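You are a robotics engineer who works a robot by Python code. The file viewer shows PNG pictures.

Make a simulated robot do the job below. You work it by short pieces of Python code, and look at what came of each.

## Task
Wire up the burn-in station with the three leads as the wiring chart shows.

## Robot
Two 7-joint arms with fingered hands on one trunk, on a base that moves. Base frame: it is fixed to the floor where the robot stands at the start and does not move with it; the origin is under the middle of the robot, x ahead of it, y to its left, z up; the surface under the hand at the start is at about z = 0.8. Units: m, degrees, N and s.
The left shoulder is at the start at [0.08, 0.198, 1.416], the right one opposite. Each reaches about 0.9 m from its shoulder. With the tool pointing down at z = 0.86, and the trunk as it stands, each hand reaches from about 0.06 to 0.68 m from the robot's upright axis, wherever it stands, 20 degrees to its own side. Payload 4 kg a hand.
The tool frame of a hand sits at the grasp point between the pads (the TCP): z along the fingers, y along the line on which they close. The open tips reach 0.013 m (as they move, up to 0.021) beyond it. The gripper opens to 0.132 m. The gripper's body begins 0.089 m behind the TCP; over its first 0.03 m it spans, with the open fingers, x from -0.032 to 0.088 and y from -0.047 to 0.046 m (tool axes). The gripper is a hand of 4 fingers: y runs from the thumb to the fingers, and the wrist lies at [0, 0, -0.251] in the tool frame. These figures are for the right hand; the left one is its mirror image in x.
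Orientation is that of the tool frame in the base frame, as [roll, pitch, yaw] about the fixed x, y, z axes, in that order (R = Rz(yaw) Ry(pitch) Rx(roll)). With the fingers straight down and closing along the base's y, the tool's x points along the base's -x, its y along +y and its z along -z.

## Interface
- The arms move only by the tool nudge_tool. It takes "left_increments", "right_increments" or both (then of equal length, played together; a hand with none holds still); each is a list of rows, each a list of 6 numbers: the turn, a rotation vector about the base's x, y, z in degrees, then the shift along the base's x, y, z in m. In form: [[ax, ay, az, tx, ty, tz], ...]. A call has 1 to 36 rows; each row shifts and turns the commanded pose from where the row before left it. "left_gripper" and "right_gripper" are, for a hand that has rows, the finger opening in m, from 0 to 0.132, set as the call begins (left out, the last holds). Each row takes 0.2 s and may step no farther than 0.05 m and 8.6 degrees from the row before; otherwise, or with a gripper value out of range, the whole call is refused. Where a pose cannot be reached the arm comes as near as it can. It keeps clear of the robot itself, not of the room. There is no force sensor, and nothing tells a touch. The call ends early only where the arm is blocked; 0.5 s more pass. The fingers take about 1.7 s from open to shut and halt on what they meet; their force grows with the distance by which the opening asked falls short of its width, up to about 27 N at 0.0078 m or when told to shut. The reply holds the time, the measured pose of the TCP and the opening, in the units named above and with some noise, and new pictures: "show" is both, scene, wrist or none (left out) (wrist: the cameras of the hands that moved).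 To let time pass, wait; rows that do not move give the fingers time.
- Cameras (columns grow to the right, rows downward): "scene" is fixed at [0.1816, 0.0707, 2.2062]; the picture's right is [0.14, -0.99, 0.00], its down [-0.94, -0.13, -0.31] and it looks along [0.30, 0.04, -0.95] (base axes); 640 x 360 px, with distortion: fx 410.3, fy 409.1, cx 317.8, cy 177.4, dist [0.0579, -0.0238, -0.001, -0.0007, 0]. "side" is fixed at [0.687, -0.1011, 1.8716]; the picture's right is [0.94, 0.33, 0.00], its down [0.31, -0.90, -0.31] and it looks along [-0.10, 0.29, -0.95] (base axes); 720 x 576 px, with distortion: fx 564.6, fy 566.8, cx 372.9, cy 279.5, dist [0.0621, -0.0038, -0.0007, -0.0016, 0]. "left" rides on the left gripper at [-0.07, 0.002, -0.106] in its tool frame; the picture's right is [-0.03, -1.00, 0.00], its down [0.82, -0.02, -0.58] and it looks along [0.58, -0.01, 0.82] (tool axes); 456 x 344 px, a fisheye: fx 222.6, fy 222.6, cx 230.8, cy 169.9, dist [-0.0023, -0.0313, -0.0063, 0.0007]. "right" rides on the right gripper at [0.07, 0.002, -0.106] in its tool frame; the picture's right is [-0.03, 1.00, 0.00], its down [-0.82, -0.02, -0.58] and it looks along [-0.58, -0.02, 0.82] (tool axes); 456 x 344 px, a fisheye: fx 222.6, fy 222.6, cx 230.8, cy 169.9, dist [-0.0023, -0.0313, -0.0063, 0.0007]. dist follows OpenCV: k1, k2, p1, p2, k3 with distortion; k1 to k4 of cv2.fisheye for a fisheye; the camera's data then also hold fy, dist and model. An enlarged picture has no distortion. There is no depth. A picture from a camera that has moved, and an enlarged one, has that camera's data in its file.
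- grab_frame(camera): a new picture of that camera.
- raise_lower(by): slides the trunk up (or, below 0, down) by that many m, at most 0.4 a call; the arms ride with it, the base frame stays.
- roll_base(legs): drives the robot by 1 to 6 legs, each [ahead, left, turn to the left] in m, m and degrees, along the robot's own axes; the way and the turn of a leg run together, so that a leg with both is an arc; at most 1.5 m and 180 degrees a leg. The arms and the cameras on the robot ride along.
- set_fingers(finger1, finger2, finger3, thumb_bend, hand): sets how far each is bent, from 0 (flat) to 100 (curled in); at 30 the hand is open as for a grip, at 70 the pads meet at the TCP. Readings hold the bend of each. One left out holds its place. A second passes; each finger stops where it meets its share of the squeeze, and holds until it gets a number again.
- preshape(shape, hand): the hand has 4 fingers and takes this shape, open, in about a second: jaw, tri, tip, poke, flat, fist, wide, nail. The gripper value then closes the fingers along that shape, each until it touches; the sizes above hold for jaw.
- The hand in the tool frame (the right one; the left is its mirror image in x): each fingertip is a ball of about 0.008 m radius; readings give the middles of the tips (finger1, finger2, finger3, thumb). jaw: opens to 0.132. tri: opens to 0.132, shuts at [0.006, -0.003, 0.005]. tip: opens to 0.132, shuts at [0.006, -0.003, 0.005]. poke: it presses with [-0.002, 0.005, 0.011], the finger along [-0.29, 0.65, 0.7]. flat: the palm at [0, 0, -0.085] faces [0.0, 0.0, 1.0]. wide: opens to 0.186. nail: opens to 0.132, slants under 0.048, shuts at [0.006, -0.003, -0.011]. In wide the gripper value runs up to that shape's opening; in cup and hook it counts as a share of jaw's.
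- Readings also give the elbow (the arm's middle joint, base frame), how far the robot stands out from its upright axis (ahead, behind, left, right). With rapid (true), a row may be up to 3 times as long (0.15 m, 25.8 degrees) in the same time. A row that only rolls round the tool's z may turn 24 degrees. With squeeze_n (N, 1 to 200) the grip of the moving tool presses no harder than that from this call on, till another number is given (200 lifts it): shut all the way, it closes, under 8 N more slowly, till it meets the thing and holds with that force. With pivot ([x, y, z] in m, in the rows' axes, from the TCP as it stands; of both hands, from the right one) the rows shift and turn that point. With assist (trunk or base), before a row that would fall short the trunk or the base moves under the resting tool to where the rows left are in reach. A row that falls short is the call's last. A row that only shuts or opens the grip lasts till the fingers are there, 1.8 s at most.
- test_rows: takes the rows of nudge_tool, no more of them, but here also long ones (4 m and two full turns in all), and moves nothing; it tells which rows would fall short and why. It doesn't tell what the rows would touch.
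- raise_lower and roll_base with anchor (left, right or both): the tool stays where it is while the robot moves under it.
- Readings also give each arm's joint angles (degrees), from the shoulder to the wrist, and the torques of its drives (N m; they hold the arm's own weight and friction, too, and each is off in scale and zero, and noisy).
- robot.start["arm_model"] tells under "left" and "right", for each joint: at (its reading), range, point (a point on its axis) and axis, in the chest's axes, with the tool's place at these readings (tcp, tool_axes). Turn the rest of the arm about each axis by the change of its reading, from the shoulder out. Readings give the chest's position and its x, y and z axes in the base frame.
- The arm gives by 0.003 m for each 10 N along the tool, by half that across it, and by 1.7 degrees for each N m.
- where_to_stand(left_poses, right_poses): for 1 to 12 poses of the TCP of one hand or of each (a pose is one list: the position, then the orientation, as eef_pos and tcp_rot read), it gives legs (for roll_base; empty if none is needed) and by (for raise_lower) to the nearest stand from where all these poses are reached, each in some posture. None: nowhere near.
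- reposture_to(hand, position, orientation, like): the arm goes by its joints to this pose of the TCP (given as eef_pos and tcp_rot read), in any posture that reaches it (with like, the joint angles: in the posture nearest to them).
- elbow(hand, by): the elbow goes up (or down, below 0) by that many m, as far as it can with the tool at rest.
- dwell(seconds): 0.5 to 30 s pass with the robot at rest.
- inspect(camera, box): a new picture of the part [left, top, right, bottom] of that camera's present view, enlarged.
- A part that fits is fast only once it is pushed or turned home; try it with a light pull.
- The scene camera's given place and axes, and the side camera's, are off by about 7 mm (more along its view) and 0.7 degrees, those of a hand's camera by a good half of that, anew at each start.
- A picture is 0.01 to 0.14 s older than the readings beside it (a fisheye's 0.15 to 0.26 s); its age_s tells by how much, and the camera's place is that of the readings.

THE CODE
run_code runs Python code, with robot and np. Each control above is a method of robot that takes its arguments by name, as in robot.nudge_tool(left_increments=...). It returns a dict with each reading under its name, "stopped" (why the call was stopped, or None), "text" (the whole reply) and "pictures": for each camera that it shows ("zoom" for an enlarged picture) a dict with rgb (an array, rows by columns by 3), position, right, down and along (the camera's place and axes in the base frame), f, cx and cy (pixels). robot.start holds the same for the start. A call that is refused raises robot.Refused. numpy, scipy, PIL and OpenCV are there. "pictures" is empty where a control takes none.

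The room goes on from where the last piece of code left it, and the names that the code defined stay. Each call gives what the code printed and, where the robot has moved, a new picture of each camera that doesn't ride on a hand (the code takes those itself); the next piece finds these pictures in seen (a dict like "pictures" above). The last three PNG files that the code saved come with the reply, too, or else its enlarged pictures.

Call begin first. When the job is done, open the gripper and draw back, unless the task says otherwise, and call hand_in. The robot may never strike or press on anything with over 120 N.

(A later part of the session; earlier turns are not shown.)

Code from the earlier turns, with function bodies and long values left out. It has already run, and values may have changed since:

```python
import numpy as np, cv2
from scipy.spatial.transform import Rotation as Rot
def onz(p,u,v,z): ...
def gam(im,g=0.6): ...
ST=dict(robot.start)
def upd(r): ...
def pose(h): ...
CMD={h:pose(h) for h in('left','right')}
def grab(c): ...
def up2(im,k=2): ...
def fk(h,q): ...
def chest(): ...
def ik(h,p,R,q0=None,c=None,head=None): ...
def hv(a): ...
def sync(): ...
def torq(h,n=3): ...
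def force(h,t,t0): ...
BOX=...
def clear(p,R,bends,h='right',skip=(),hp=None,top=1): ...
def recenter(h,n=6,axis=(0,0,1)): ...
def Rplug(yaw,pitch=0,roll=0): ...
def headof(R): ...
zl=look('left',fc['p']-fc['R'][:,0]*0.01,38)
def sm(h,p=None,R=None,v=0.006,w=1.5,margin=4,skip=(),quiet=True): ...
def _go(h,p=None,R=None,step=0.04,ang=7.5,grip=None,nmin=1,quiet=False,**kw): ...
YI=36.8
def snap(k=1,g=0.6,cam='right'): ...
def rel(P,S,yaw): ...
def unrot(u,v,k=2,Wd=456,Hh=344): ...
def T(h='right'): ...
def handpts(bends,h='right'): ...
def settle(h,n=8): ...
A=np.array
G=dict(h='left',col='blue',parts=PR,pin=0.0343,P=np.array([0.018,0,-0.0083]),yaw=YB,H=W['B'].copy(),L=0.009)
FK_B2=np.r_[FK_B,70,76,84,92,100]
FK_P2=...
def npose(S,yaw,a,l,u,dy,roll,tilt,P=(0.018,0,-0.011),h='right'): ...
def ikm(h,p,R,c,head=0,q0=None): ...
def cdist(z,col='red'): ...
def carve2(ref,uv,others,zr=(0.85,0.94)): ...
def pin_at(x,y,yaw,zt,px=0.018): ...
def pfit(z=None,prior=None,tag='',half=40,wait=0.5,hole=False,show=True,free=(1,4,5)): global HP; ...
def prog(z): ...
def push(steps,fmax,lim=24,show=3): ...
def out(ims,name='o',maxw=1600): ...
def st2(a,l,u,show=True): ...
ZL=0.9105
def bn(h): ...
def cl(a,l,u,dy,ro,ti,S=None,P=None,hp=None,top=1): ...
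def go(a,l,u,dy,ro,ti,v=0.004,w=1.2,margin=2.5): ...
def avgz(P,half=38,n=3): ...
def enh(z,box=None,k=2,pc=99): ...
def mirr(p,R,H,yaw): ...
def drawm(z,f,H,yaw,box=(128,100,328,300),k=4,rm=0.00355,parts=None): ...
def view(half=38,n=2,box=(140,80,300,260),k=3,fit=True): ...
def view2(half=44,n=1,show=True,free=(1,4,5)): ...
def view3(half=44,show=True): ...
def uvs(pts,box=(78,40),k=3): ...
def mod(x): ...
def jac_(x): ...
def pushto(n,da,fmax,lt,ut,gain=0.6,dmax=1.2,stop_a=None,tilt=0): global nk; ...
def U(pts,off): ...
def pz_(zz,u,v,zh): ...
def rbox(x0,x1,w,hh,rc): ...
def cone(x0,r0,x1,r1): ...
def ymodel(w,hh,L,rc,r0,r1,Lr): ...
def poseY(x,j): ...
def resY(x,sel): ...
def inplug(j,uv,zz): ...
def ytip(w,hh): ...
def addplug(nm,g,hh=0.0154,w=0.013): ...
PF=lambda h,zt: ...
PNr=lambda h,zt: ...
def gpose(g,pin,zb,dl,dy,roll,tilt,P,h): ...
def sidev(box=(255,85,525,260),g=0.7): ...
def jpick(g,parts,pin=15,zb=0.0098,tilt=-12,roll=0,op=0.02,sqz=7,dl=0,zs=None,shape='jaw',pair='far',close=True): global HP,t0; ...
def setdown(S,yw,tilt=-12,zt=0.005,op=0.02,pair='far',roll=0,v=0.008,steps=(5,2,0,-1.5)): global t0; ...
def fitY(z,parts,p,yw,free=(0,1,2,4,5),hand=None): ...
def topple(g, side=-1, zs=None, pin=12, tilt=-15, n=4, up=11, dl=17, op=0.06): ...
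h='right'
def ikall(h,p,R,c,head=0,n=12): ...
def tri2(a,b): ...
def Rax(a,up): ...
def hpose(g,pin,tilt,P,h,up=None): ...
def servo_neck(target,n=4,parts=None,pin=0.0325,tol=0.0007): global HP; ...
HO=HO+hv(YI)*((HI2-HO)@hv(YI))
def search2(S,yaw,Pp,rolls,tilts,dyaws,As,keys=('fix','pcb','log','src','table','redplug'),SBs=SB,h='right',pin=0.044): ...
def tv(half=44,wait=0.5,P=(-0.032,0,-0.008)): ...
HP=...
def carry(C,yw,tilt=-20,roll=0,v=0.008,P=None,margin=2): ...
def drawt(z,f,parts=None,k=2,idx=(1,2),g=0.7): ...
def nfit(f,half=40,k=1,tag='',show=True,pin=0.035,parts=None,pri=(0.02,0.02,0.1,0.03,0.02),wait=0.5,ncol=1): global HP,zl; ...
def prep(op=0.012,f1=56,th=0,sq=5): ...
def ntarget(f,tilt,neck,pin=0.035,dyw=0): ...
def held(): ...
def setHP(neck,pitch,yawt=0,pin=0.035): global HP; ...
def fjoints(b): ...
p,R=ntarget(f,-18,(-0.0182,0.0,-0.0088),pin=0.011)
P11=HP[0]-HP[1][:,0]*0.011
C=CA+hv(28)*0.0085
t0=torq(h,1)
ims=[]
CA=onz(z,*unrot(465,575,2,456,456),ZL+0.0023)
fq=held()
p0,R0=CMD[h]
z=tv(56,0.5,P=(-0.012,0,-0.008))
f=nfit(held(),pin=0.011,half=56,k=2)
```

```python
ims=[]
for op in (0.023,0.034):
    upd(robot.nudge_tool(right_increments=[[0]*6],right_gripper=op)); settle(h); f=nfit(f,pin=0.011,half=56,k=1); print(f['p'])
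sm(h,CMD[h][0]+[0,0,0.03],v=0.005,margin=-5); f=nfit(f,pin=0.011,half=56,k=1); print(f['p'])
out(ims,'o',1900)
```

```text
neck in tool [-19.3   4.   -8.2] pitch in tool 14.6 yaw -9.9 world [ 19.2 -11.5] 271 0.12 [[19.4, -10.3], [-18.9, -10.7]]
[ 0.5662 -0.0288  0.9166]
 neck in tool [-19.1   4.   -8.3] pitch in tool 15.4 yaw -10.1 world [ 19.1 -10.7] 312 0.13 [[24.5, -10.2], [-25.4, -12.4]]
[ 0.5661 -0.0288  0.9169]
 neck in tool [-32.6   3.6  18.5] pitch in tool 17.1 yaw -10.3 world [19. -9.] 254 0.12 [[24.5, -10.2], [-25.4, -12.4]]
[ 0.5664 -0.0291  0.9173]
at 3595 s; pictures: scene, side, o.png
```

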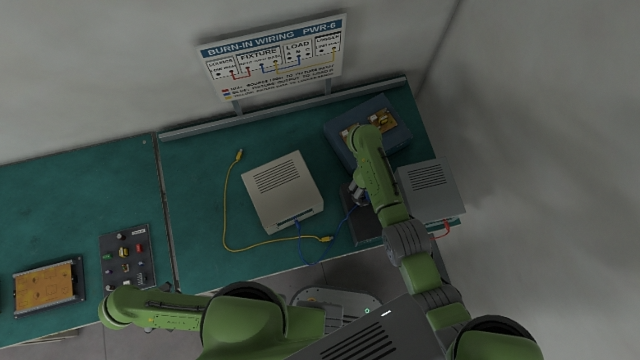

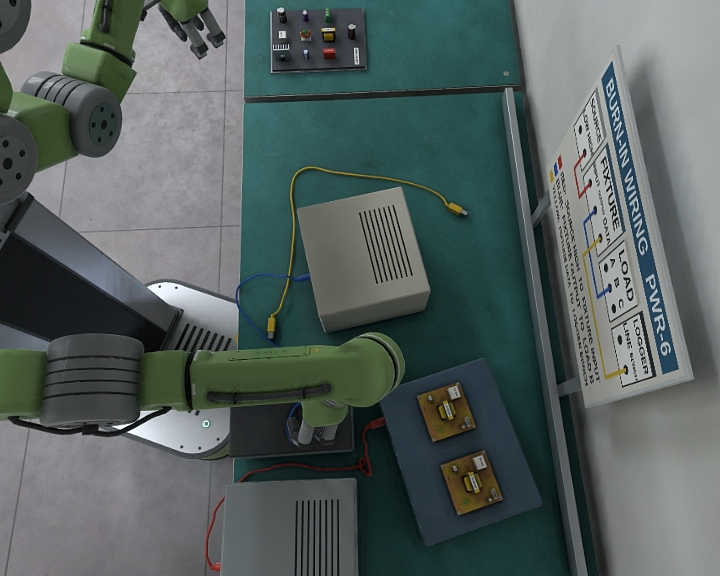

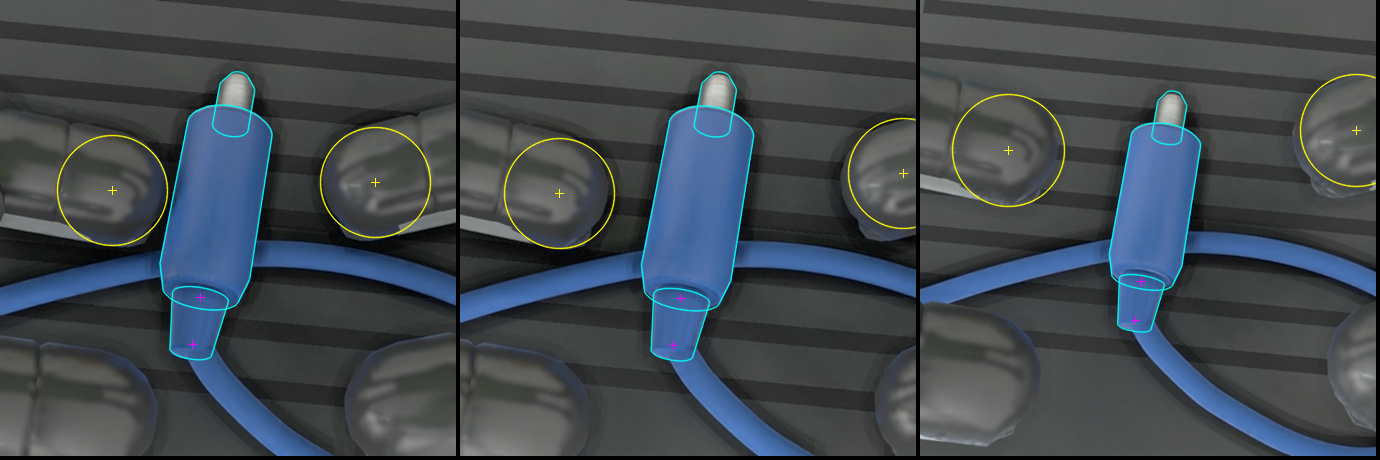

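```python
ims=[]
gB=dict(p=f['p'].copy(),R=Rplug(19.1,-10.5))
sm(h,CMD[h][0]+[0,0,0.012],v=0.005,margin=-5)
prep(0.014,60,0,8)
for i in range(4):
    t=T(h)
    if t[3][1]<-98 and t[0][2]>3: break
    settle(h,4)
print(T(h),ST['right_bend'])
NT=(-0.0173,0.0003,-0.0105)
p,R=ntarget(gB,-28.5,NT); sm(h,p+[0,0,0.014],R,v=0.005,margin=1); recenter(h,2); f=nfit(gB,half=48)
p,R=ntarget(f,-28.5,NT); sm(h,p+[0,0,0.004],R,v=0.003,margin=0); f=nfit(f,half=44)
out(ims,'o',1900)
```

```text
prep [[18.4, 25.5, 5.5], [-17.8, 14.7, -11.3], [-17.7, -15.1, -11.5], [18.5, -97.9, -10.3]]
[[18.4, 25.5, 5.5], [-17.8, 14.7, -11.3], [-17.7, -15.1, -11.5], [18.5, -97.9, -10.3]] [60.0, 71.0, 71.0, 0.0]
recenter [ 0.3 -0.4 -0.7] [-0.38  0.03  0.04] sd [0.8 0.1 0.1]
 neck in tool [-25.1  -0.1   2.6] pitch in tool 17.3 yaw 0.1 world [ 19.2 -11.2] 310 0.12 [[14.7, -11.3], [-15.1, -11.5]]
 neck in tool [-19.3   0.2  -6.3] pitch in tool 17.6 yaw 0.1 world [ 19.3 -10.9] 372 0.13 [[14.7, -11.3], [-15.1, -11.5]]
at 3623 s; pictures: scene, side, o.png
```

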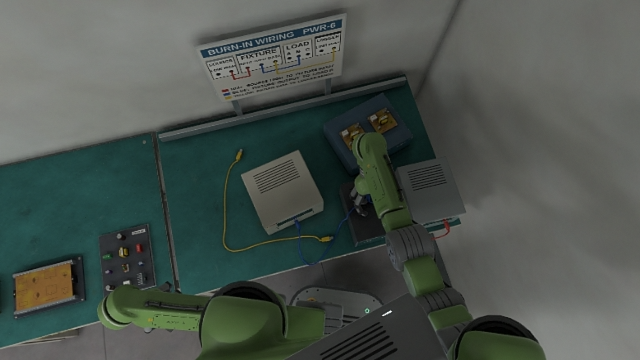

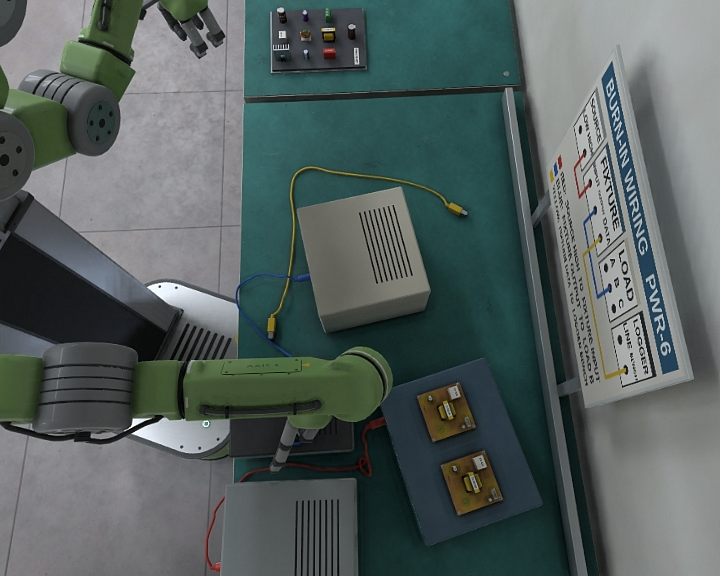

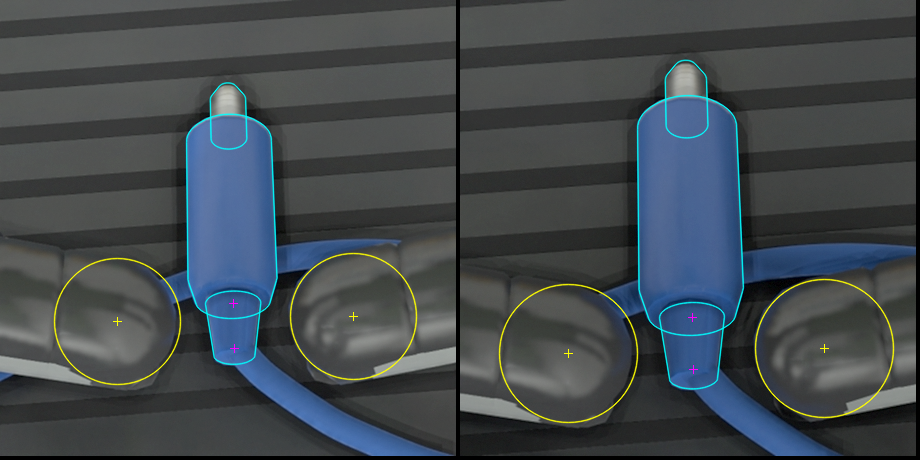

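```python
ims=[]
NT=(-0.0174,0.0001,-0.0101)
for i in range(3):
    p,R=ntarget(f,-28.5,NT); _go(h,p,R,nmin=3,quiet=True); f=nfit(f,half=44,show=False)
    if np.abs(HP[0]-HP[1][:,0]*0.035-NT).max()<0.0005: break
ims.append(drawt(zl,f,k=1))
upd(robot.nudge_tool(right_increments=[[0]*6],squeeze_n=15))
upd(robot.set_fingers(finger2=87,finger3=87,hand=h)); print(T(h)); print(settle(h)); f=nfit(f,half=44,k=2,tag='shut')
out(ims,'o',1900)
```

```text
neck in tool [-17.6  -0.5  -9.6] pitch in tool 17.6 yaw 0.1 world [ 19.4 -10.9] 376 0.13 [[14.7, -11.3], [-15.1, -11.5]]
 neck in tool [-16.7   0.8 -10.9] pitch in tool 17.6 yaw -0.4 world [ 18.9 -10.9] 384 0.12 [[14.7, -11.3], [-15.1, -11.5]]
 neck in tool [-17.5  -0.7  -9.7] pitch in tool 17.9 yaw 0.0 world [ 19.  -10.6] 381 0.13 [[14.7, -11.3], [-15.1, -11.5]]
[[18.4, 25.5, 5.5], [-18.5, 10.0, -7.6], [-17.9, -10.6, -8.6], [18.5, -97.9, -10.3]]
[[18.4, 25.5, 5.5], [-18.5, 10.0, -7.6], [-17.9, -10.6, -8.6], [18.5, -97.9, -10.3]]
shut neck in tool [-17.9   0.4  -7.4] pitch in tool 24.5 yaw -0.1 world [18.8 -4. ] 320 0.07 [[10.0, -7.6], [-10.6, -8.6]]
at 3630 s; pictures: scene, side, o.png
```

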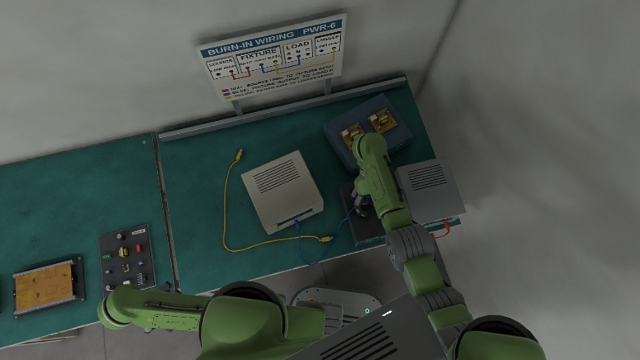

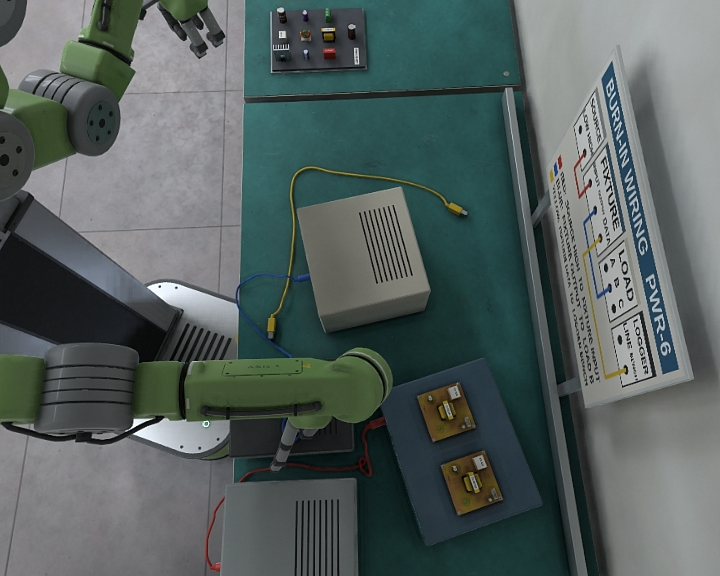

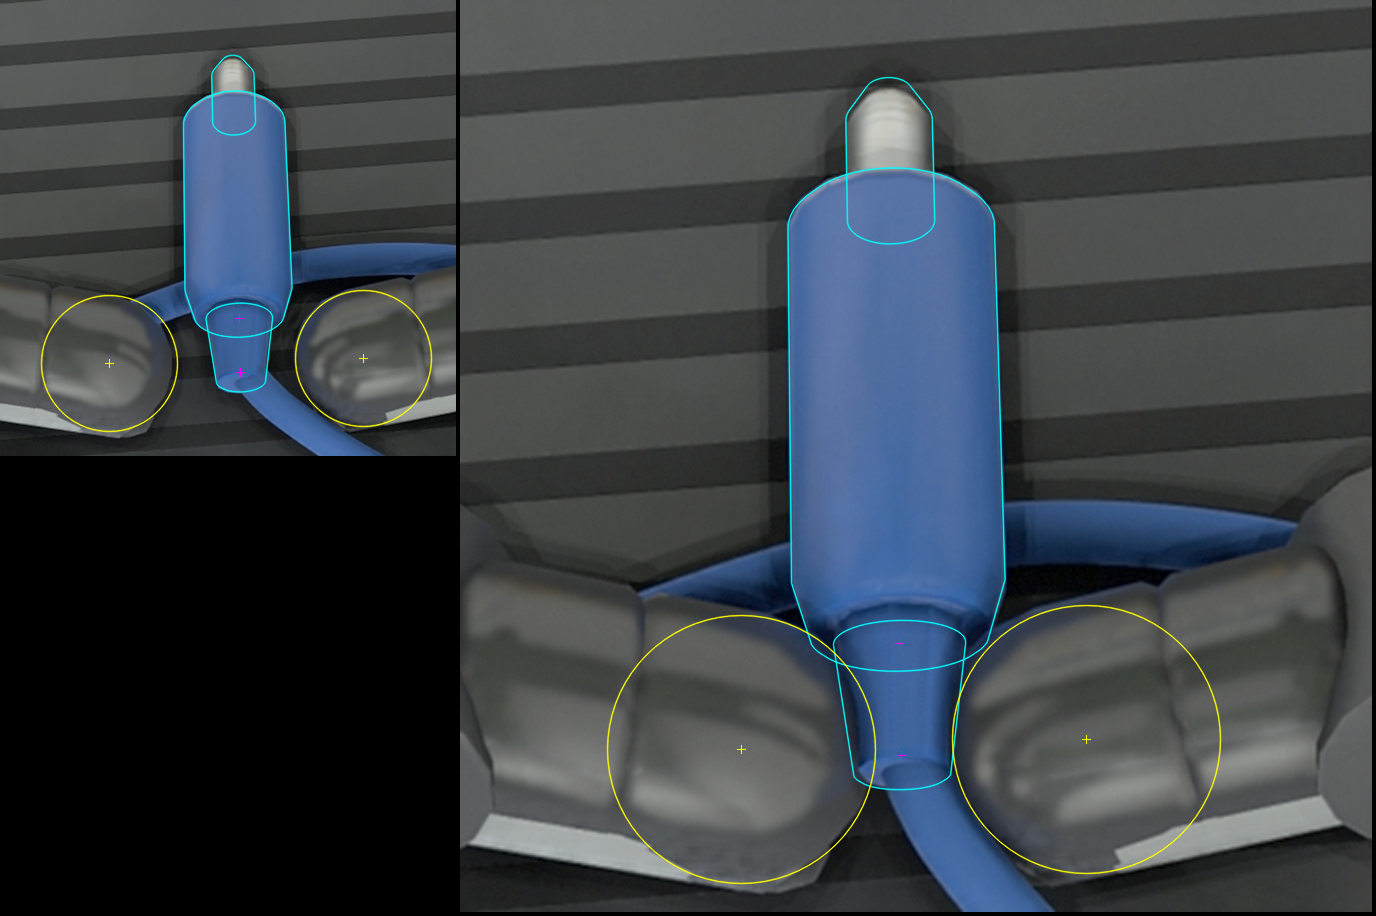

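```python
ims=[]
p0,R0=CMD[h]; sm(h,p0+[0,0,0.010],v=0.003,margin=-9); f=nfit(held(),half=44,tag='up10',wait=1.0)
def jig(n=4,a=0.003):
    p0,R0=CMD[h]
    for i in range(n): _go(h,p0+A([0,0,a])*((i+1)%2),R0,quiet=True)
jig(6); f=nfit(held(),half=44,tag='jig')
jig(6); f=nfit(held(),half=44,tag='jig')
out(ims,'o',1900)
```

```text
up10 neck in tool [-17.8   0.4  -8. ] pitch in tool 16.9 yaw -0.5 world [ 18.5 -11.6] 323 0.06 [[10.0, -7.6], [-10.6, -8.6]]
jig neck in tool [-17.8   0.3  -8.1] pitch in tool 16.7 yaw -0.4 world [ 18.5 -11.8] 322 0.06 [[10.0, -7.6], [-10.6, -8.6]]
jig neck in tool [-17.8   0.3  -8.1] pitch in tool 16.5 yaw -0.4 world [ 18.5 -12. ] 322 0.06 [[10.0, -7.6], [-10.6, -8.6]]
at 3642 s; pictures: scene, side, o.png
```

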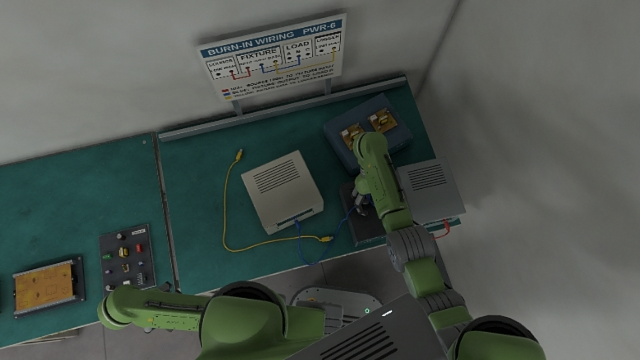

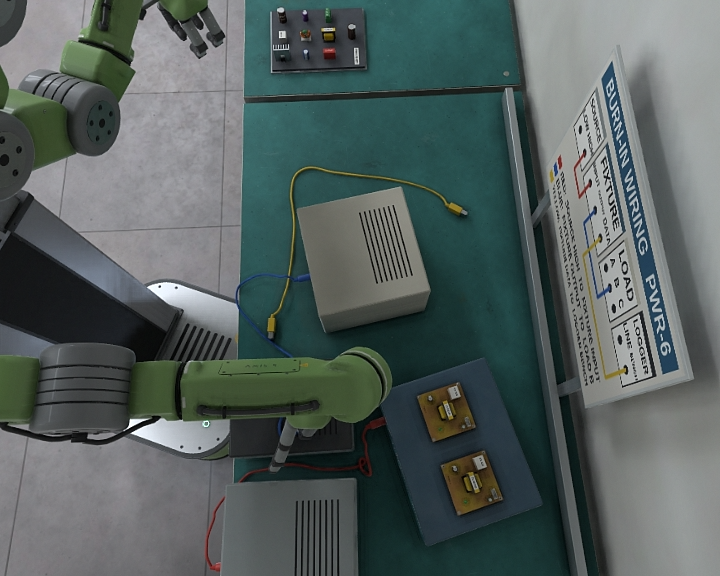

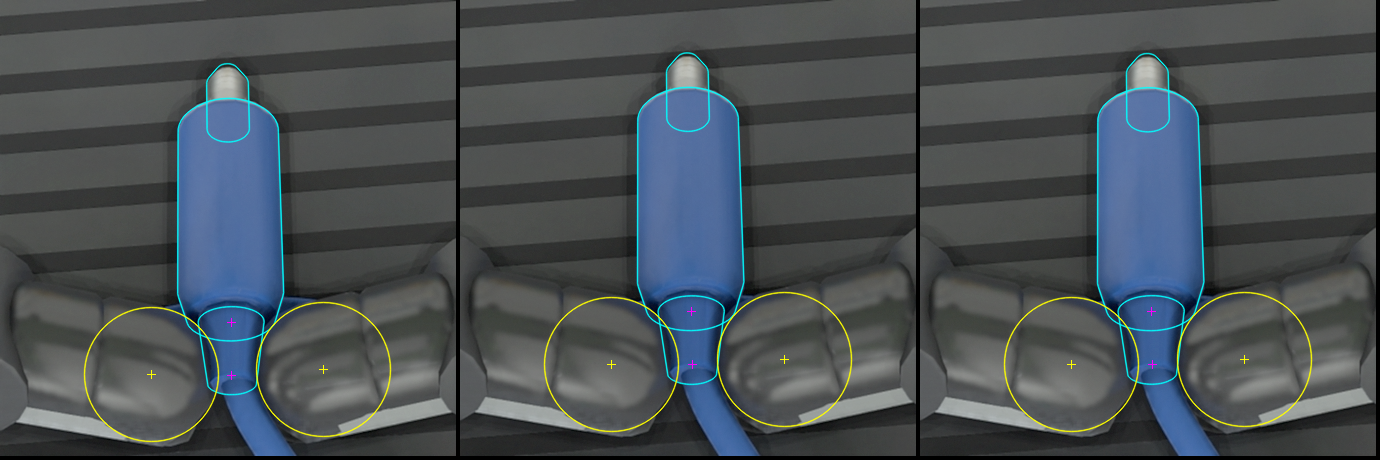

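```python
ims=[]
G['P']=HP[0]-HP[1][:,0]*0.035; print(G['P'])
b1=float(np.interp(-T(h)[0][1]*0.001,-FK_P2[:,2,0],FK_B2)); print(b1)
hpI=handpts([b1,('n',0.010,-0.0076),('n',0.0106,-0.0086),2],h)
c0=rel(CMD[h][0]+CMD[h][1]@G['P'],HO,YI); print(c0)
print(go(c0[0],c0[1],c0[2]+14,-15,0,-20,v=0.004)); f=nfit(held(),half=44,tag='a')
print(go(c0[0]+10,c0[1]+5,c0[2]+30,-4,17,-15.5,v=0.004)); f=nfit(held(),half=44,tag='b'); jig(6); f=nfit(held(),half=44,tag='jig')
res=[]
for dy in (-6,-5,-4,-3,-2,-1):
    for ro in (13,15,17,19,21):
        for ti in (-17,-15):
            cs=[cl(a,44*np.sin(np.radians(dy))*(1 if a<-40 else 0),0,dy,ro,ti,S=HO,P=G['P']) for a in (-47,-44,-33)]
            res.append((min(cs),dy,ro,ti,[c[0] for c in cs]))
res.sort(key=lambda q:-q[0][0])
for ti in (-17,-15):
    for r_ in [r_ for r_ in res if r_[3]==ti][:4]: print(r_)
out(ims,'o',1900)
```

```text
[-0.0178  0.0003 -0.0081]
58.771186440677965
[-128.02 -143.83   85.59]
(13.6, 'log', 'f2.2')
a neck in tool [-17.9   0.3  -7.8] pitch in tool 16.9 yaw -0.4 world [21.4 -3.1] 323 0.06 [[10.0, -7.6], [-10.6, -8.6]]
(6.0, 'src', 'f4.2')
b neck in tool [-17.9   0.3  -7.5] pitch in tool 16.9 yaw -0.6 world [32. -0.] 315 0.06 [[10.0, -7.6], [-10.6, -8.6]]
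jig neck in tool [-17.9   0.3  -7.6] pitch in tool 16.7 yaw -0.6 world [32.1 -0.2] 315 0.06 [[10.0, -7.6], [-10.6, -8.6]]
((6.7, 'src', 'f1.0'), -3, 17, -17, [6.7, 7.5, 7.9])
((6.7, 'log', 'f1.0'), -2, 15, -17, [6.7, 6.7, 7.6])
((6.6, 'src', 'f1.0'), -4, 19, -17, [6.6, 7.7, 7.7])
((6.4, 'src', 'f1.0'), -5, 21, -17, [6.4, 7.2, 7.7])
((5.5, 'src', 'f1.0'), -4, 17, -15, [5.5, 6.0, 8.8])
((5.2, 'src', 'f1.0'), -5, 19, -15, [5.2, 6.0, 9.3])
((5.2, 'log', 'f1.0'), -3, 15, -15, [5.4, 5.2, 8.4])
((4.8, 'log', 'f1.0'), -5, 17, -15, [4.8, 4.9, 8.5])
at 3654 s; pictures: scene, side, o.png
```

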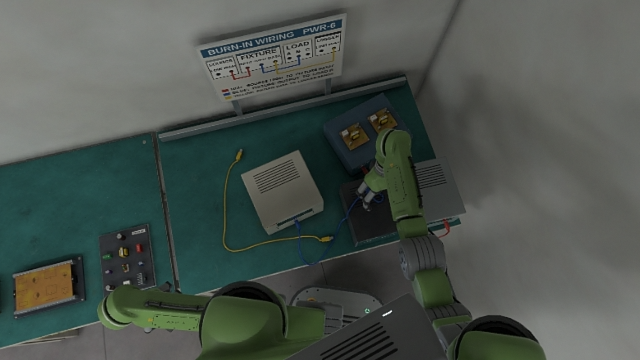

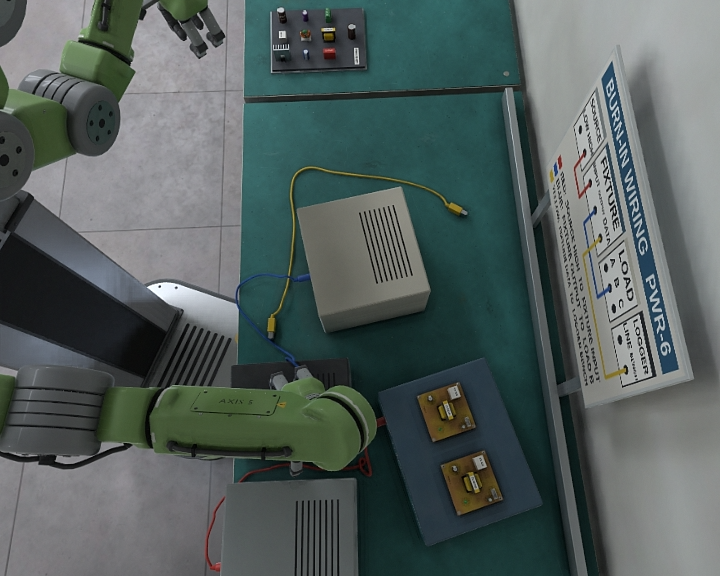

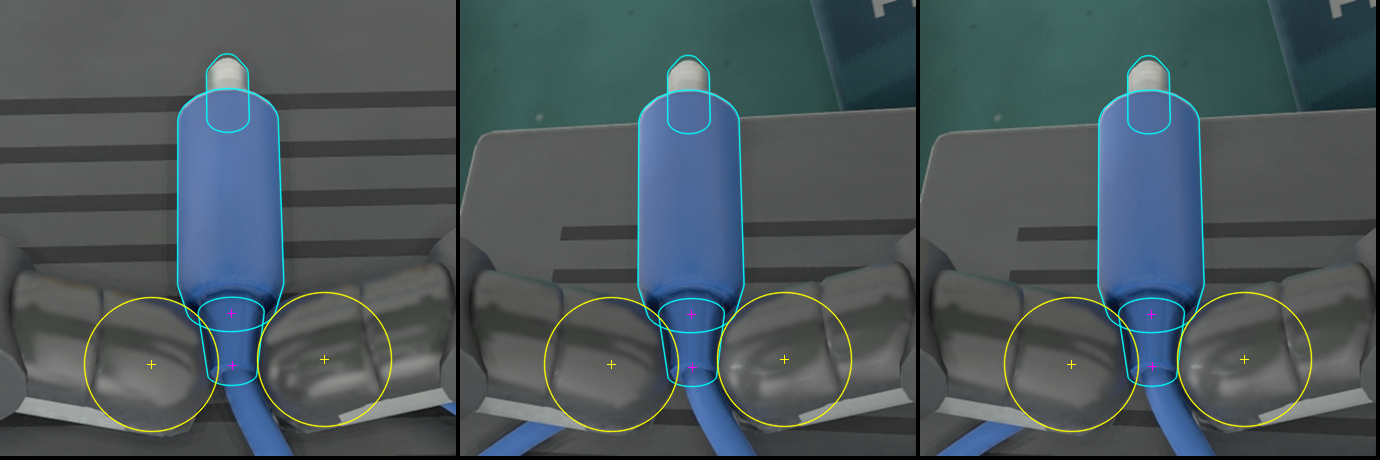

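```python
ims=[]
G['P']=A([-0.0179,0.0003,-0.0076])
print(go(c0[0]+10,c0[1]+5,145,-3,12,-16,v=0.005))
print(go(-90,-70,140,-3,14,-16,v=0.005)); ims.append(snap(1,0.6,'right')); f=nfit(held(),half=44,tag='a')
print(go(-49,0,125,-3,17,-16,v=0.005)); ims.append(snap(1,0.6,'right')); f=nfit(held(),half=44,tag='b'); print(ST['right_joint angles'])
out(ims,'o',1900)
```

```text
(8.3, 'src', 'f4.2')
(34.0, 'src', 'f4.2')
a neck in tool [-17.6   0.2  -9.5] pitch in tool 12.0 yaw -0.4 world [34.5 -4.7] 311 0.12 [[10.0, -7.6], [-10.6, -8.6]]
Traceback (most recent call last):
  File "code438", line 5, in <module>
    print(go(-49,0,125,-3,17,-16,v=0.005)); ims.append(snap(1,0.6,'right')); f=nfit(held(),half=44,tag='b'); print(ST['right_joint angles'])
          ~~^^^^^^^^^^^^^^^^^^^^^^^^^^^^^
  File "code302", line 7, in go
    sm(G['h'],p,R,v=v,w=w,margin=-50); G['cur']=[a,l,u,dy,ro,ti]; return c
    ~~^^^^^^^^^^^^^^^^^^^^^^^^^^^^^^^
  File "code79", line 14, in sm
    CMD[h]=(pm,Rm); raise Halt('move fell short %s %s %s'%(r['stopped'],extra,np.round((pm-pt)*1000,1)))
                    ^^^^^^^^^^^^^^^^^^^^^^^^^^^^^^^^^^^^^^^^^^^^^^^^^^^^^^^^^^^^^^^^^^^^^^^^^^^^^^^^^^^^
Halt: move fell short None ['right hand out of reach, approached as far as the arm can: row 17 (row 17: the arm is stretched; short by 0.006 m and 0.0 degrees)'] [-20.7   7.6   3.7]
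at 3666 s; pictures: scene, side, 5178_zoom.png
```

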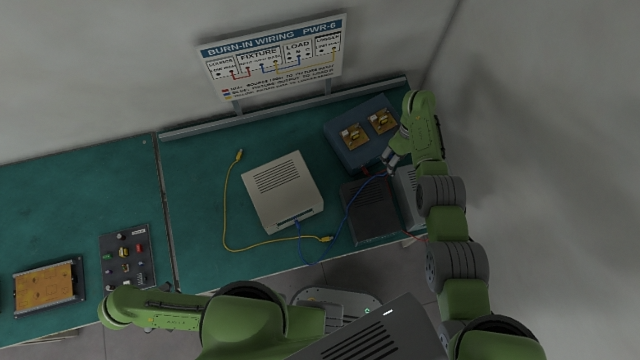

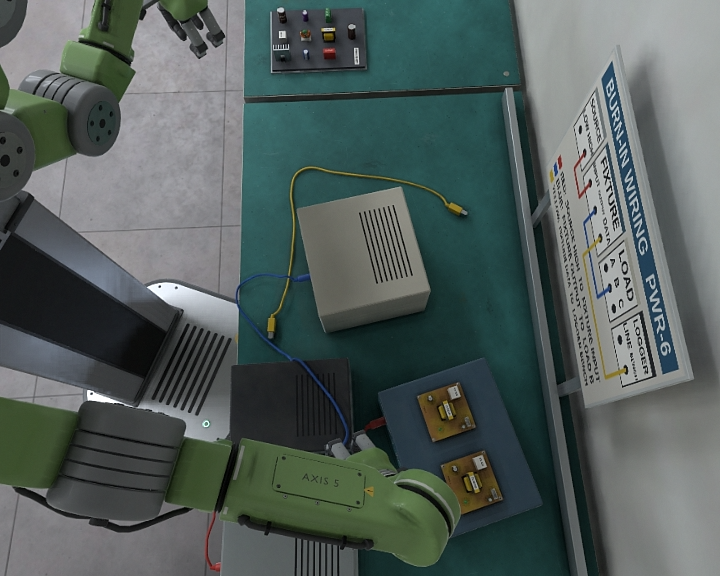

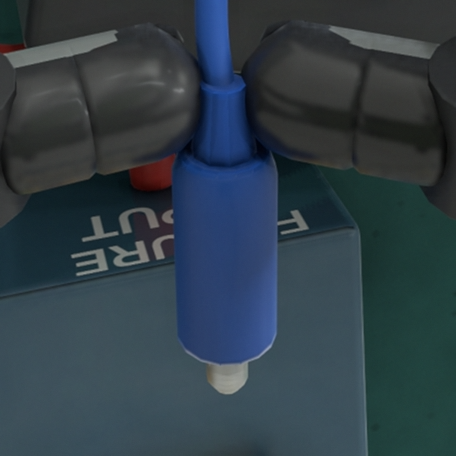

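```python
ims=[]
f=nfit(held(),half=44,tag='b'); ims.append(snap(1,0.6,'right')); out(ims,'o',1900)
print(ST['right_joint angles'],ST['chest position'],ST['robot x, y, heading'],ST['stands out'],ST['trunk travel left (down, up)'],ST['right_elbow'])
ps=[npose(HO,YI,a,0,u,-3,17,-16,G['P'],h) for a,u in ((-49,125),(-49,0),(-20,0))]
pl=[list(map(float,np.r_[p,Rot.from_matrix(R).as_euler('xyz',degrees=True)])) for p,R in ps]
print(robot.where_to_stand(right_poses=pl)['text'])
```

```text
b neck in tool [-18.    0.3  -8.8] pitch in tool 12.9 yaw -0.4 world [34.6 -3.5] 315 0.05 [[10.0, -7.6], [-10.6, -8.6]]
[-7.5, 67.5, -8.8, 17.5, 144.6, 121.7, 18.5] [0.0632, -0.004, 1.4337] [0.0615, -0.0078, -0.4] [0.745, 0.275, 0.573, 0.275] [-0.842, -0.002] [0.4519, -0.1635, 1.3127]
legs: [[0.3, 0.0, 0.0]]
by: 0.0
at 3666 s; pictures: scene, side, o.png
```

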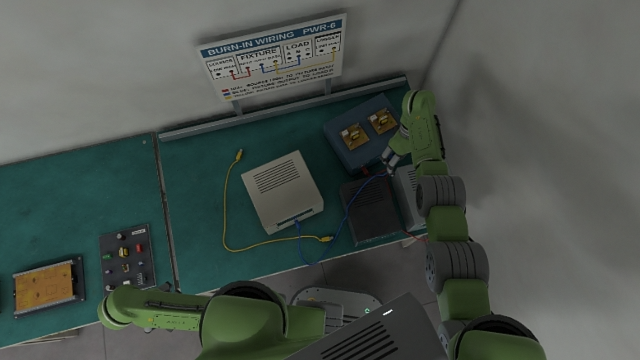

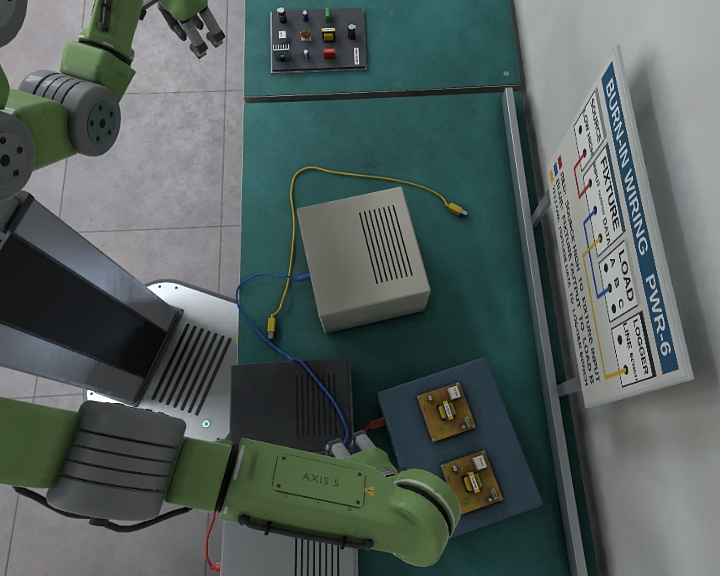

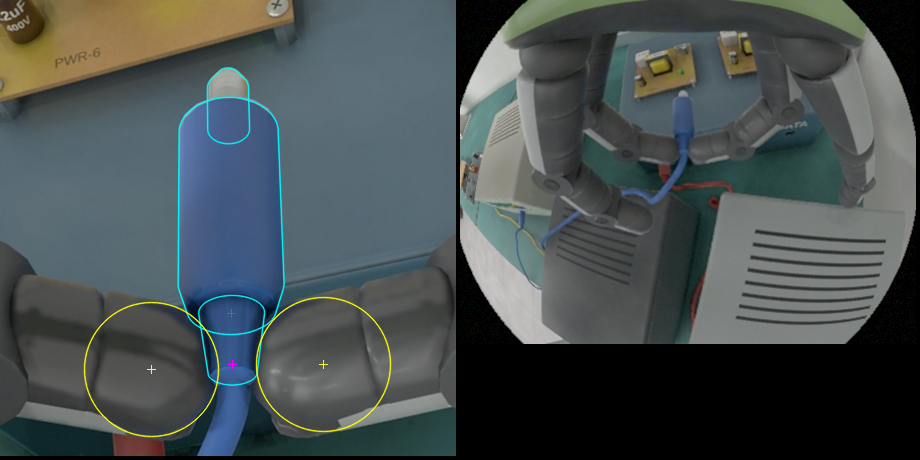

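```python
ps=[npose(HO,YI,a,0,u,-3,17,-16,G['P'],h) for a,u in ((-49,125),(-49,0),(-25,0))]
for bx in (0.062,0.11,0.15):
    for cz in (1.42,1.36,1.30,1.24):
        print(bx,cz,[ikm(h,p,R,[bx,-0.004,cz],0) for p,R in ps][::2])
print(ST['left_eef_pos'],ST['left_elbow'])
```

```text
0.062 1.42 [(13, [-6, 70, -12, 19, 145, 122, 18], 16.8), (7, [-7, 61, -12, 19, 156, 99, 29], 70.5)]
0.062 1.36 [(13, [-6, 75, -12, 19, 138, 132, 12], 3.4), (12, [-7, 66, -12, 19, 152, 109, 25], 50.0)]
0.062 1.3 [(12, [-6, 66, 11, 15, 124, 151, -1], 0.0), (13, [-7, 71, -12, 19, 147, 119, 21], 33.0)]
0.062 1.24 [(1, [-6, 68, 22, 3, 119, 157, -6], 0.0), (13, [-7, 76, -12, 19, 141, 129, 15], 19.8)]
0.11 1.42 [(21, [-7, 44, 17, 27, 131, 143, 5], 0.0), (8, [-8, 60, -12, 19, 155, 102, 28], 38.3)]
0.11 1.36 [(12, [-7, 39, 38, 15, 124, 152, -1], 0.0), (13, [-8, 64, -12, 19, 150, 112, 24], 16.7)]
0.11 1.3 [(1, [-7, 40, 51, 3, 117, 159, -8], 0.0), (19, [-8, 63, -6, 23, 141, 128, 16], 0.0)]
0.11 1.24 [(1, [-7, 47, 47, 3, 114, 163, -10], 33.2), (16, [-8, 50, 20, 20, 127, 148, 3], 0.0)]
0.15 1.42 [(17, [-7, 24, 43, 22, 128, 147, 3], 0.0), (9, [-8, 58, -12, 19, 154, 104, 28], 12.1)]
0.15 1.36 [(1, [-7, 90, -25, 3, 146, 120, 19], 50.6), (23, [-8, 45, 3, 33, 140, 130, 15], 0.0)]
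0.15 1.3 [(1, [-7, 95, -25, 3, 139, 131, 13], 62.1), (19, [-8, 34, 29, 25, 131, 144, 6], 0.0)]
0.15 1.24 [(1, [-7, 101, -25, 3, 131, 142, 5], 69.2), (1, [-8, 90, -25, 3, 148, 117, 22], 34.0)]
[0.1384, 0.5062, 1.0111] [0.1399, 0.2059, 1.197]
at 3666 s; pictures: none, as the robot has not moved
```

```python
sd=grab('side'); out([up2(gam(sd['rgb'],0.7)[150:480,0:330],3)],'o')
for zz in (0.25,0.35,0.45):
    print(zz,[np.round(onz(sd,u,v,zz),3) for u,v in ((181,311),(141,398),(222,325),(196,420))])
e=lambda P:(A(P)[:2]-BOX['table'][0][:2])@BOX['table'][1][:2,0]+0.35
print(e([0.0615,-0.008]))
```

```text
0.25 [array([0.011, 0.125, 0.25 ]), array([ 0.015, -0.138,  0.25 ]), array([0.141, 0.125, 0.25 ]), array([ 0.184, -0.144,  0.25 ])]
0.35 [array([0.053, 0.111, 0.35 ]), array([ 0.056, -0.136,  0.35 ]), array([0.175, 0.111, 0.35 ]), array([ 0.215, -0.142,  0.35 ])]
0.45 [array([0.094, 0.097, 0.45 ]), array([ 0.098, -0.134,  0.45 ]), array([0.208, 0.097, 0.45 ]), array([ 0.246, -0.139,  0.45 ])]
-0.31136809869385484
at 3666 s; pictures: o.png
```

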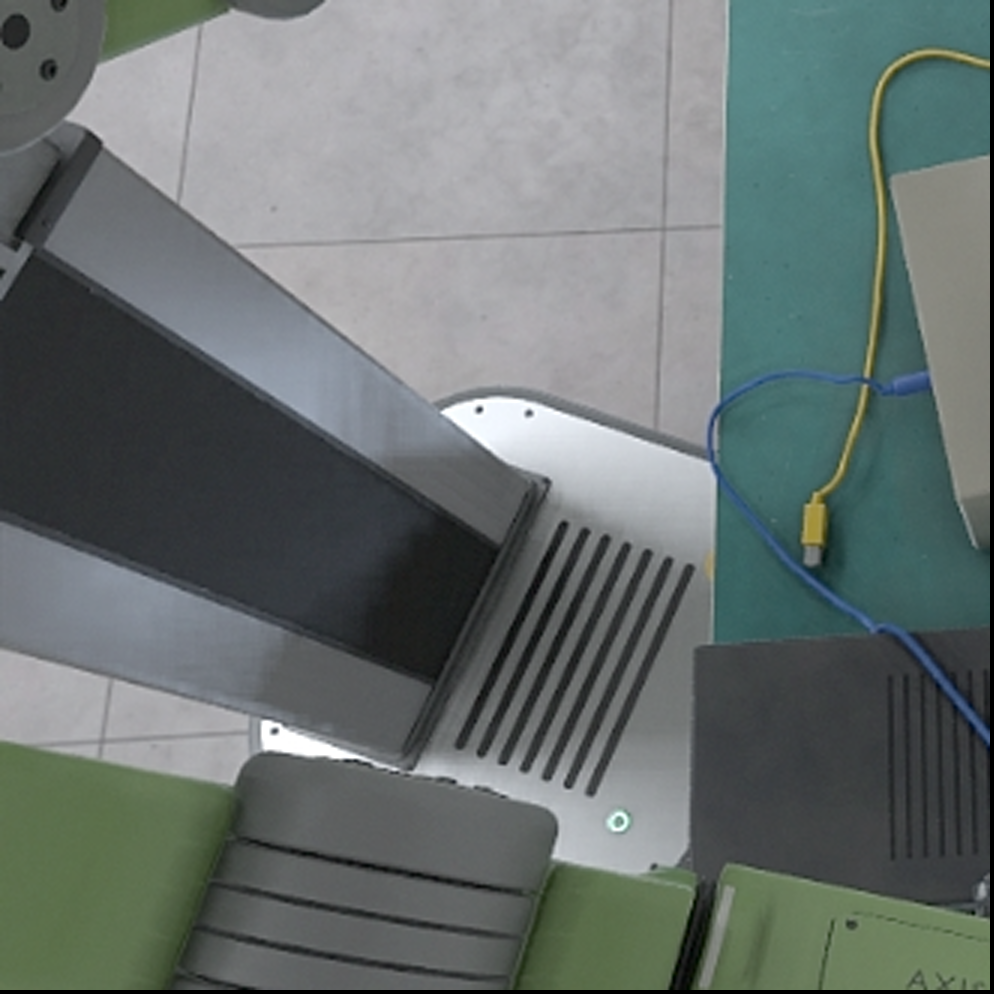

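```python
ims=[]
pc=pose(h)
r=upd(robot.roll_base(legs=[[0.10,0,0]],anchor='right')); print(r['text'][:1500])
sync(); print(np.round((pose(h)[0]-pc[0])*1000,1))
f=nfit(held(),half=44,tag='b'); ims.append(snap(1,0.6,'right')); out(ims,'o',1900)
```

```text
clock: 3667.4
left_eef_pos: [0.152, 0.5077, 1.0113]
left_tcp_rot: [-179.9, 0.1, 59.8]
left_grip_width: 0.0187
left_shape: nail
left_bend: [70.0, 70.0, 70.0, 55.0]
left_fingertips: [[-0.0189, 0.0185, -0.0116], [0.0182, 0.0173, -0.0113], [0.0177, -0.0174, -0.0105], [-0.0197, -0.0162, -0.0113]]
left_joint angles: [91.6, -43.6, 80.5, 72.5, 54.4, -140.7, -66.9]
left_joint torques: [-0.35, 7.65, 9.0, 7.45, -0.18, 0.04, 0.12]
left_elbow: [0.1571, 0.205, 1.1971]
right_eef_pos: [0.6446, -0.1113, 0.9723]
right_tcp_rot: [162.8, -15.8, -141.3]
right_grip_width: 0.1086
right_shape: fingers
right_bend: [60.0, 73.0, 73.0, 0.0]
right_fingertips: [[0.0184, 0.0255, 0.0055], [-0.0185, 0.01, -0.0076], [-0.0179, -0.0106, -0.0086], [0.0185, -0.0979, -0.0103]]
right_joint angles: [-7.7, 86.0, -23.2, 0.5, 154.2, 103.4, 26.8]
right_joint torques: [0.69, 25.37, 9.38, 5.0, 0.21, 0.43, -0.12]
right_elbow: [0.4847, -0.1622, 1.3752]
trunk travel left (down, up): [-0.84, 0.0]
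robot x, y, heading: [0.0749, -0.0074, -0.2]
stands out: [0.727, 0.275, 0.573, 0.275]
chest position: [0.079, -0.0036, 1.4297]
chest axes: [[1.0, -0.0072, -0.0018], [0.0072, 1.0, -0.0008], [0.0018, 0.0008, 1.0]]
cut short: leg 1
[-0.8  0.   0.6]
b neck in tool [-17.9   0.3  -8.9] pitch in tool 12.7 yaw -0.4 world [34.7 -3.9] 316 0.05 [[10.0, -7.6], [-10.6, -8.6]]
at 3669 s; pictures: scene, side, o.png
```

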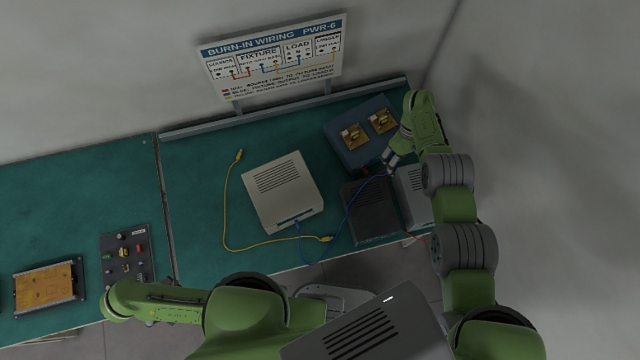

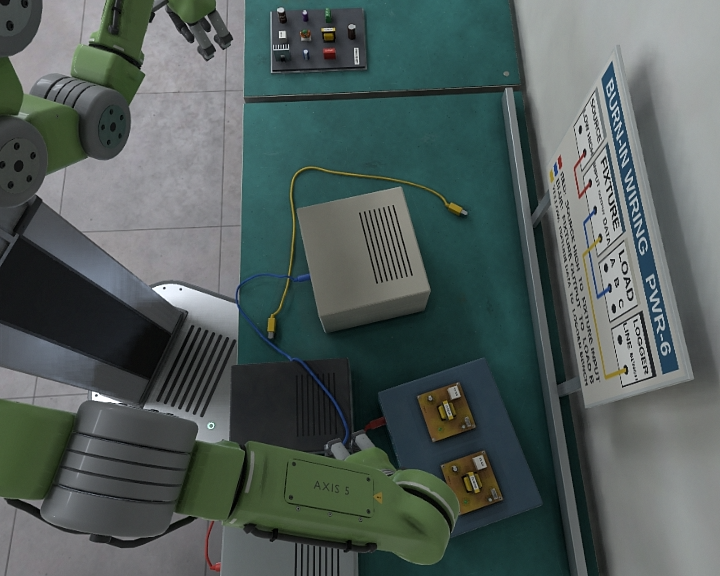

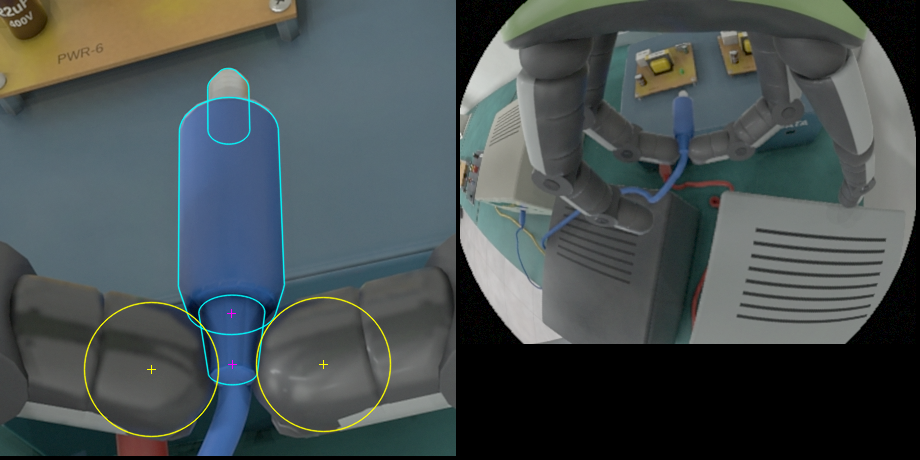

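```python
pc=pose(h)
r=upd(robot.elbow(hand='right',by=-0.12)); print([l for l in r['text'].split('\n') if not l.startswith('left')])
print(np.round((pose(h)[0]-pc[0])*1000,1))
```

```text
['clock: 3669.0', 'right_eef_pos: [0.6449, -0.1114, 0.972]', 'right_tcp_rot: [162.8, -15.9, -141.2]', 'right_grip_width: 0.1086', 'right_shape: fingers', 'right_bend: [60.0, 73.0, 73.0, 0.0]', 'right_fingertips: [[0.0184, 0.0255, 0.0055], [-0.0185, 0.01, -0.0076], [-0.0179, -0.0106, -0.0086], [0.0185, -0.0979, -0.0103]]', 'right_joint angles: [-7.7, 85.8, -23.0, 0.7, 154.1, 103.6, 26.7]', 'right_joint torques: [0.63, 25.42, 9.33, 5.07, 0.28, 0.4, -0.09]', 'right_elbow: [0.4841, -0.1631, 1.3733]', 'right hand out of reach, approached as far as the arm can: row 1', 'trunk travel left (down, up): [-0.84, 0.0]', 'robot x, y, heading: [0.0748, -0.0074, -0.2]', 'stands out: [0.727, 0.275, 0.573, 0.275]', 'chest position: [0.0793, -0.0036, 1.4297]', 'chest axes: [[1.0, -0.0072, -0.0021], [0.0072, 1.0, -0.0008], [0.0021, 0.0008, 1.0]]']
[-0.1  0.   0.1]
at 3669 s; pictures: scene, side
```

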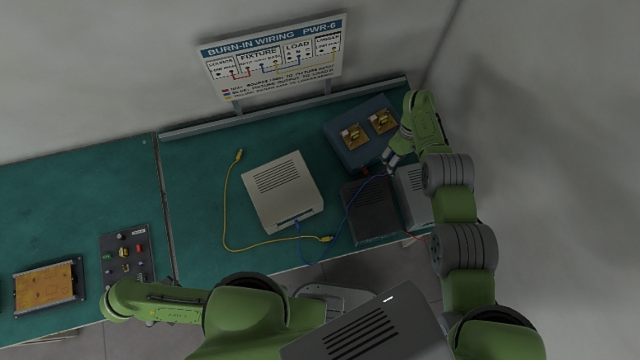

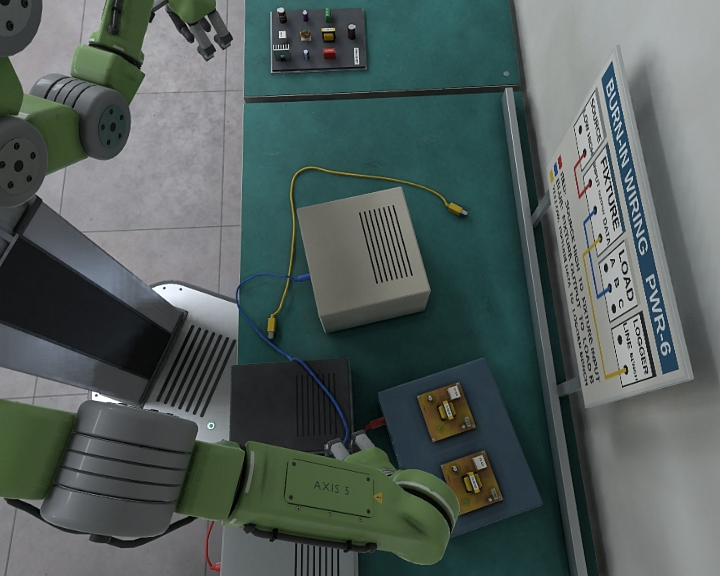

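```python
sync(); p0,R0=CMD[h]; q0=A(ST['right_joint angles']); c0_,Cx=chest()
pt=p0+[-0.012,0.0,0.008]
qs=ik(h,pt,R0,q0=[-8,40,20,28,131,143,5]); print(qs); q1=qs[0]
for t in np.linspace(0,1,9):
    pp,RR,_=fk(h,q0+(q1-q0)*t); pw=c0_+Cx@pp; Rw=Cx@RR; print(round(t,2),np.round((pw-p0)*1000,1),np.round(Rot.from_matrix(Rw@R0.T).as_rotvec(degrees=True),1),clear(pw,Rw,None,h,(),hpI))
```

```text
(array([ -8.,  42.,  19.,  27., 131., 143.,   6.]), np.float64(0.0), np.float64(0.0))
0.0 [-1.8 -0.8  1.1] [-0.1 -0.1  0. ] (20.0, 'src', 'f4.2')
0.12 [ 2.8 -2.1 -0.9] [-0.3  0.3  0.8] (18.5, 'src', 'f4.2')
0.25 [ 5.4 -3.1 -2.2] [-0.6  0.6  1.4] (18.0, 'src', 'f4.2')
0.38 [ 6.3 -3.7 -2.9] [-0.7  0.9  1.7] (17.7, 'src', 'f4.2')
0.5 [ 5.4 -3.9 -2.9] [-0.8  1.   1.8] (17.5, 'src', 'f4.2')
0.62 [ 2.9 -3.5 -2.1] [-0.8  1.   1.7] (17.6, 'src', 'f4.2')
0.75 [-1.2 -2.5 -0.4] [-0.6  0.9  1.4] (18.6, 'src', 'f4.2')
0.88 [-6.7 -0.9  2.2] [-0.3  0.7  0.9] (21.0, 'src', 'f4.2')
1.0 [-13.5   1.4   5.8] [0.1 0.2 0.2] (24.2, 'src', 'f4.2')
at 3670 s; pictures: scene, side
```

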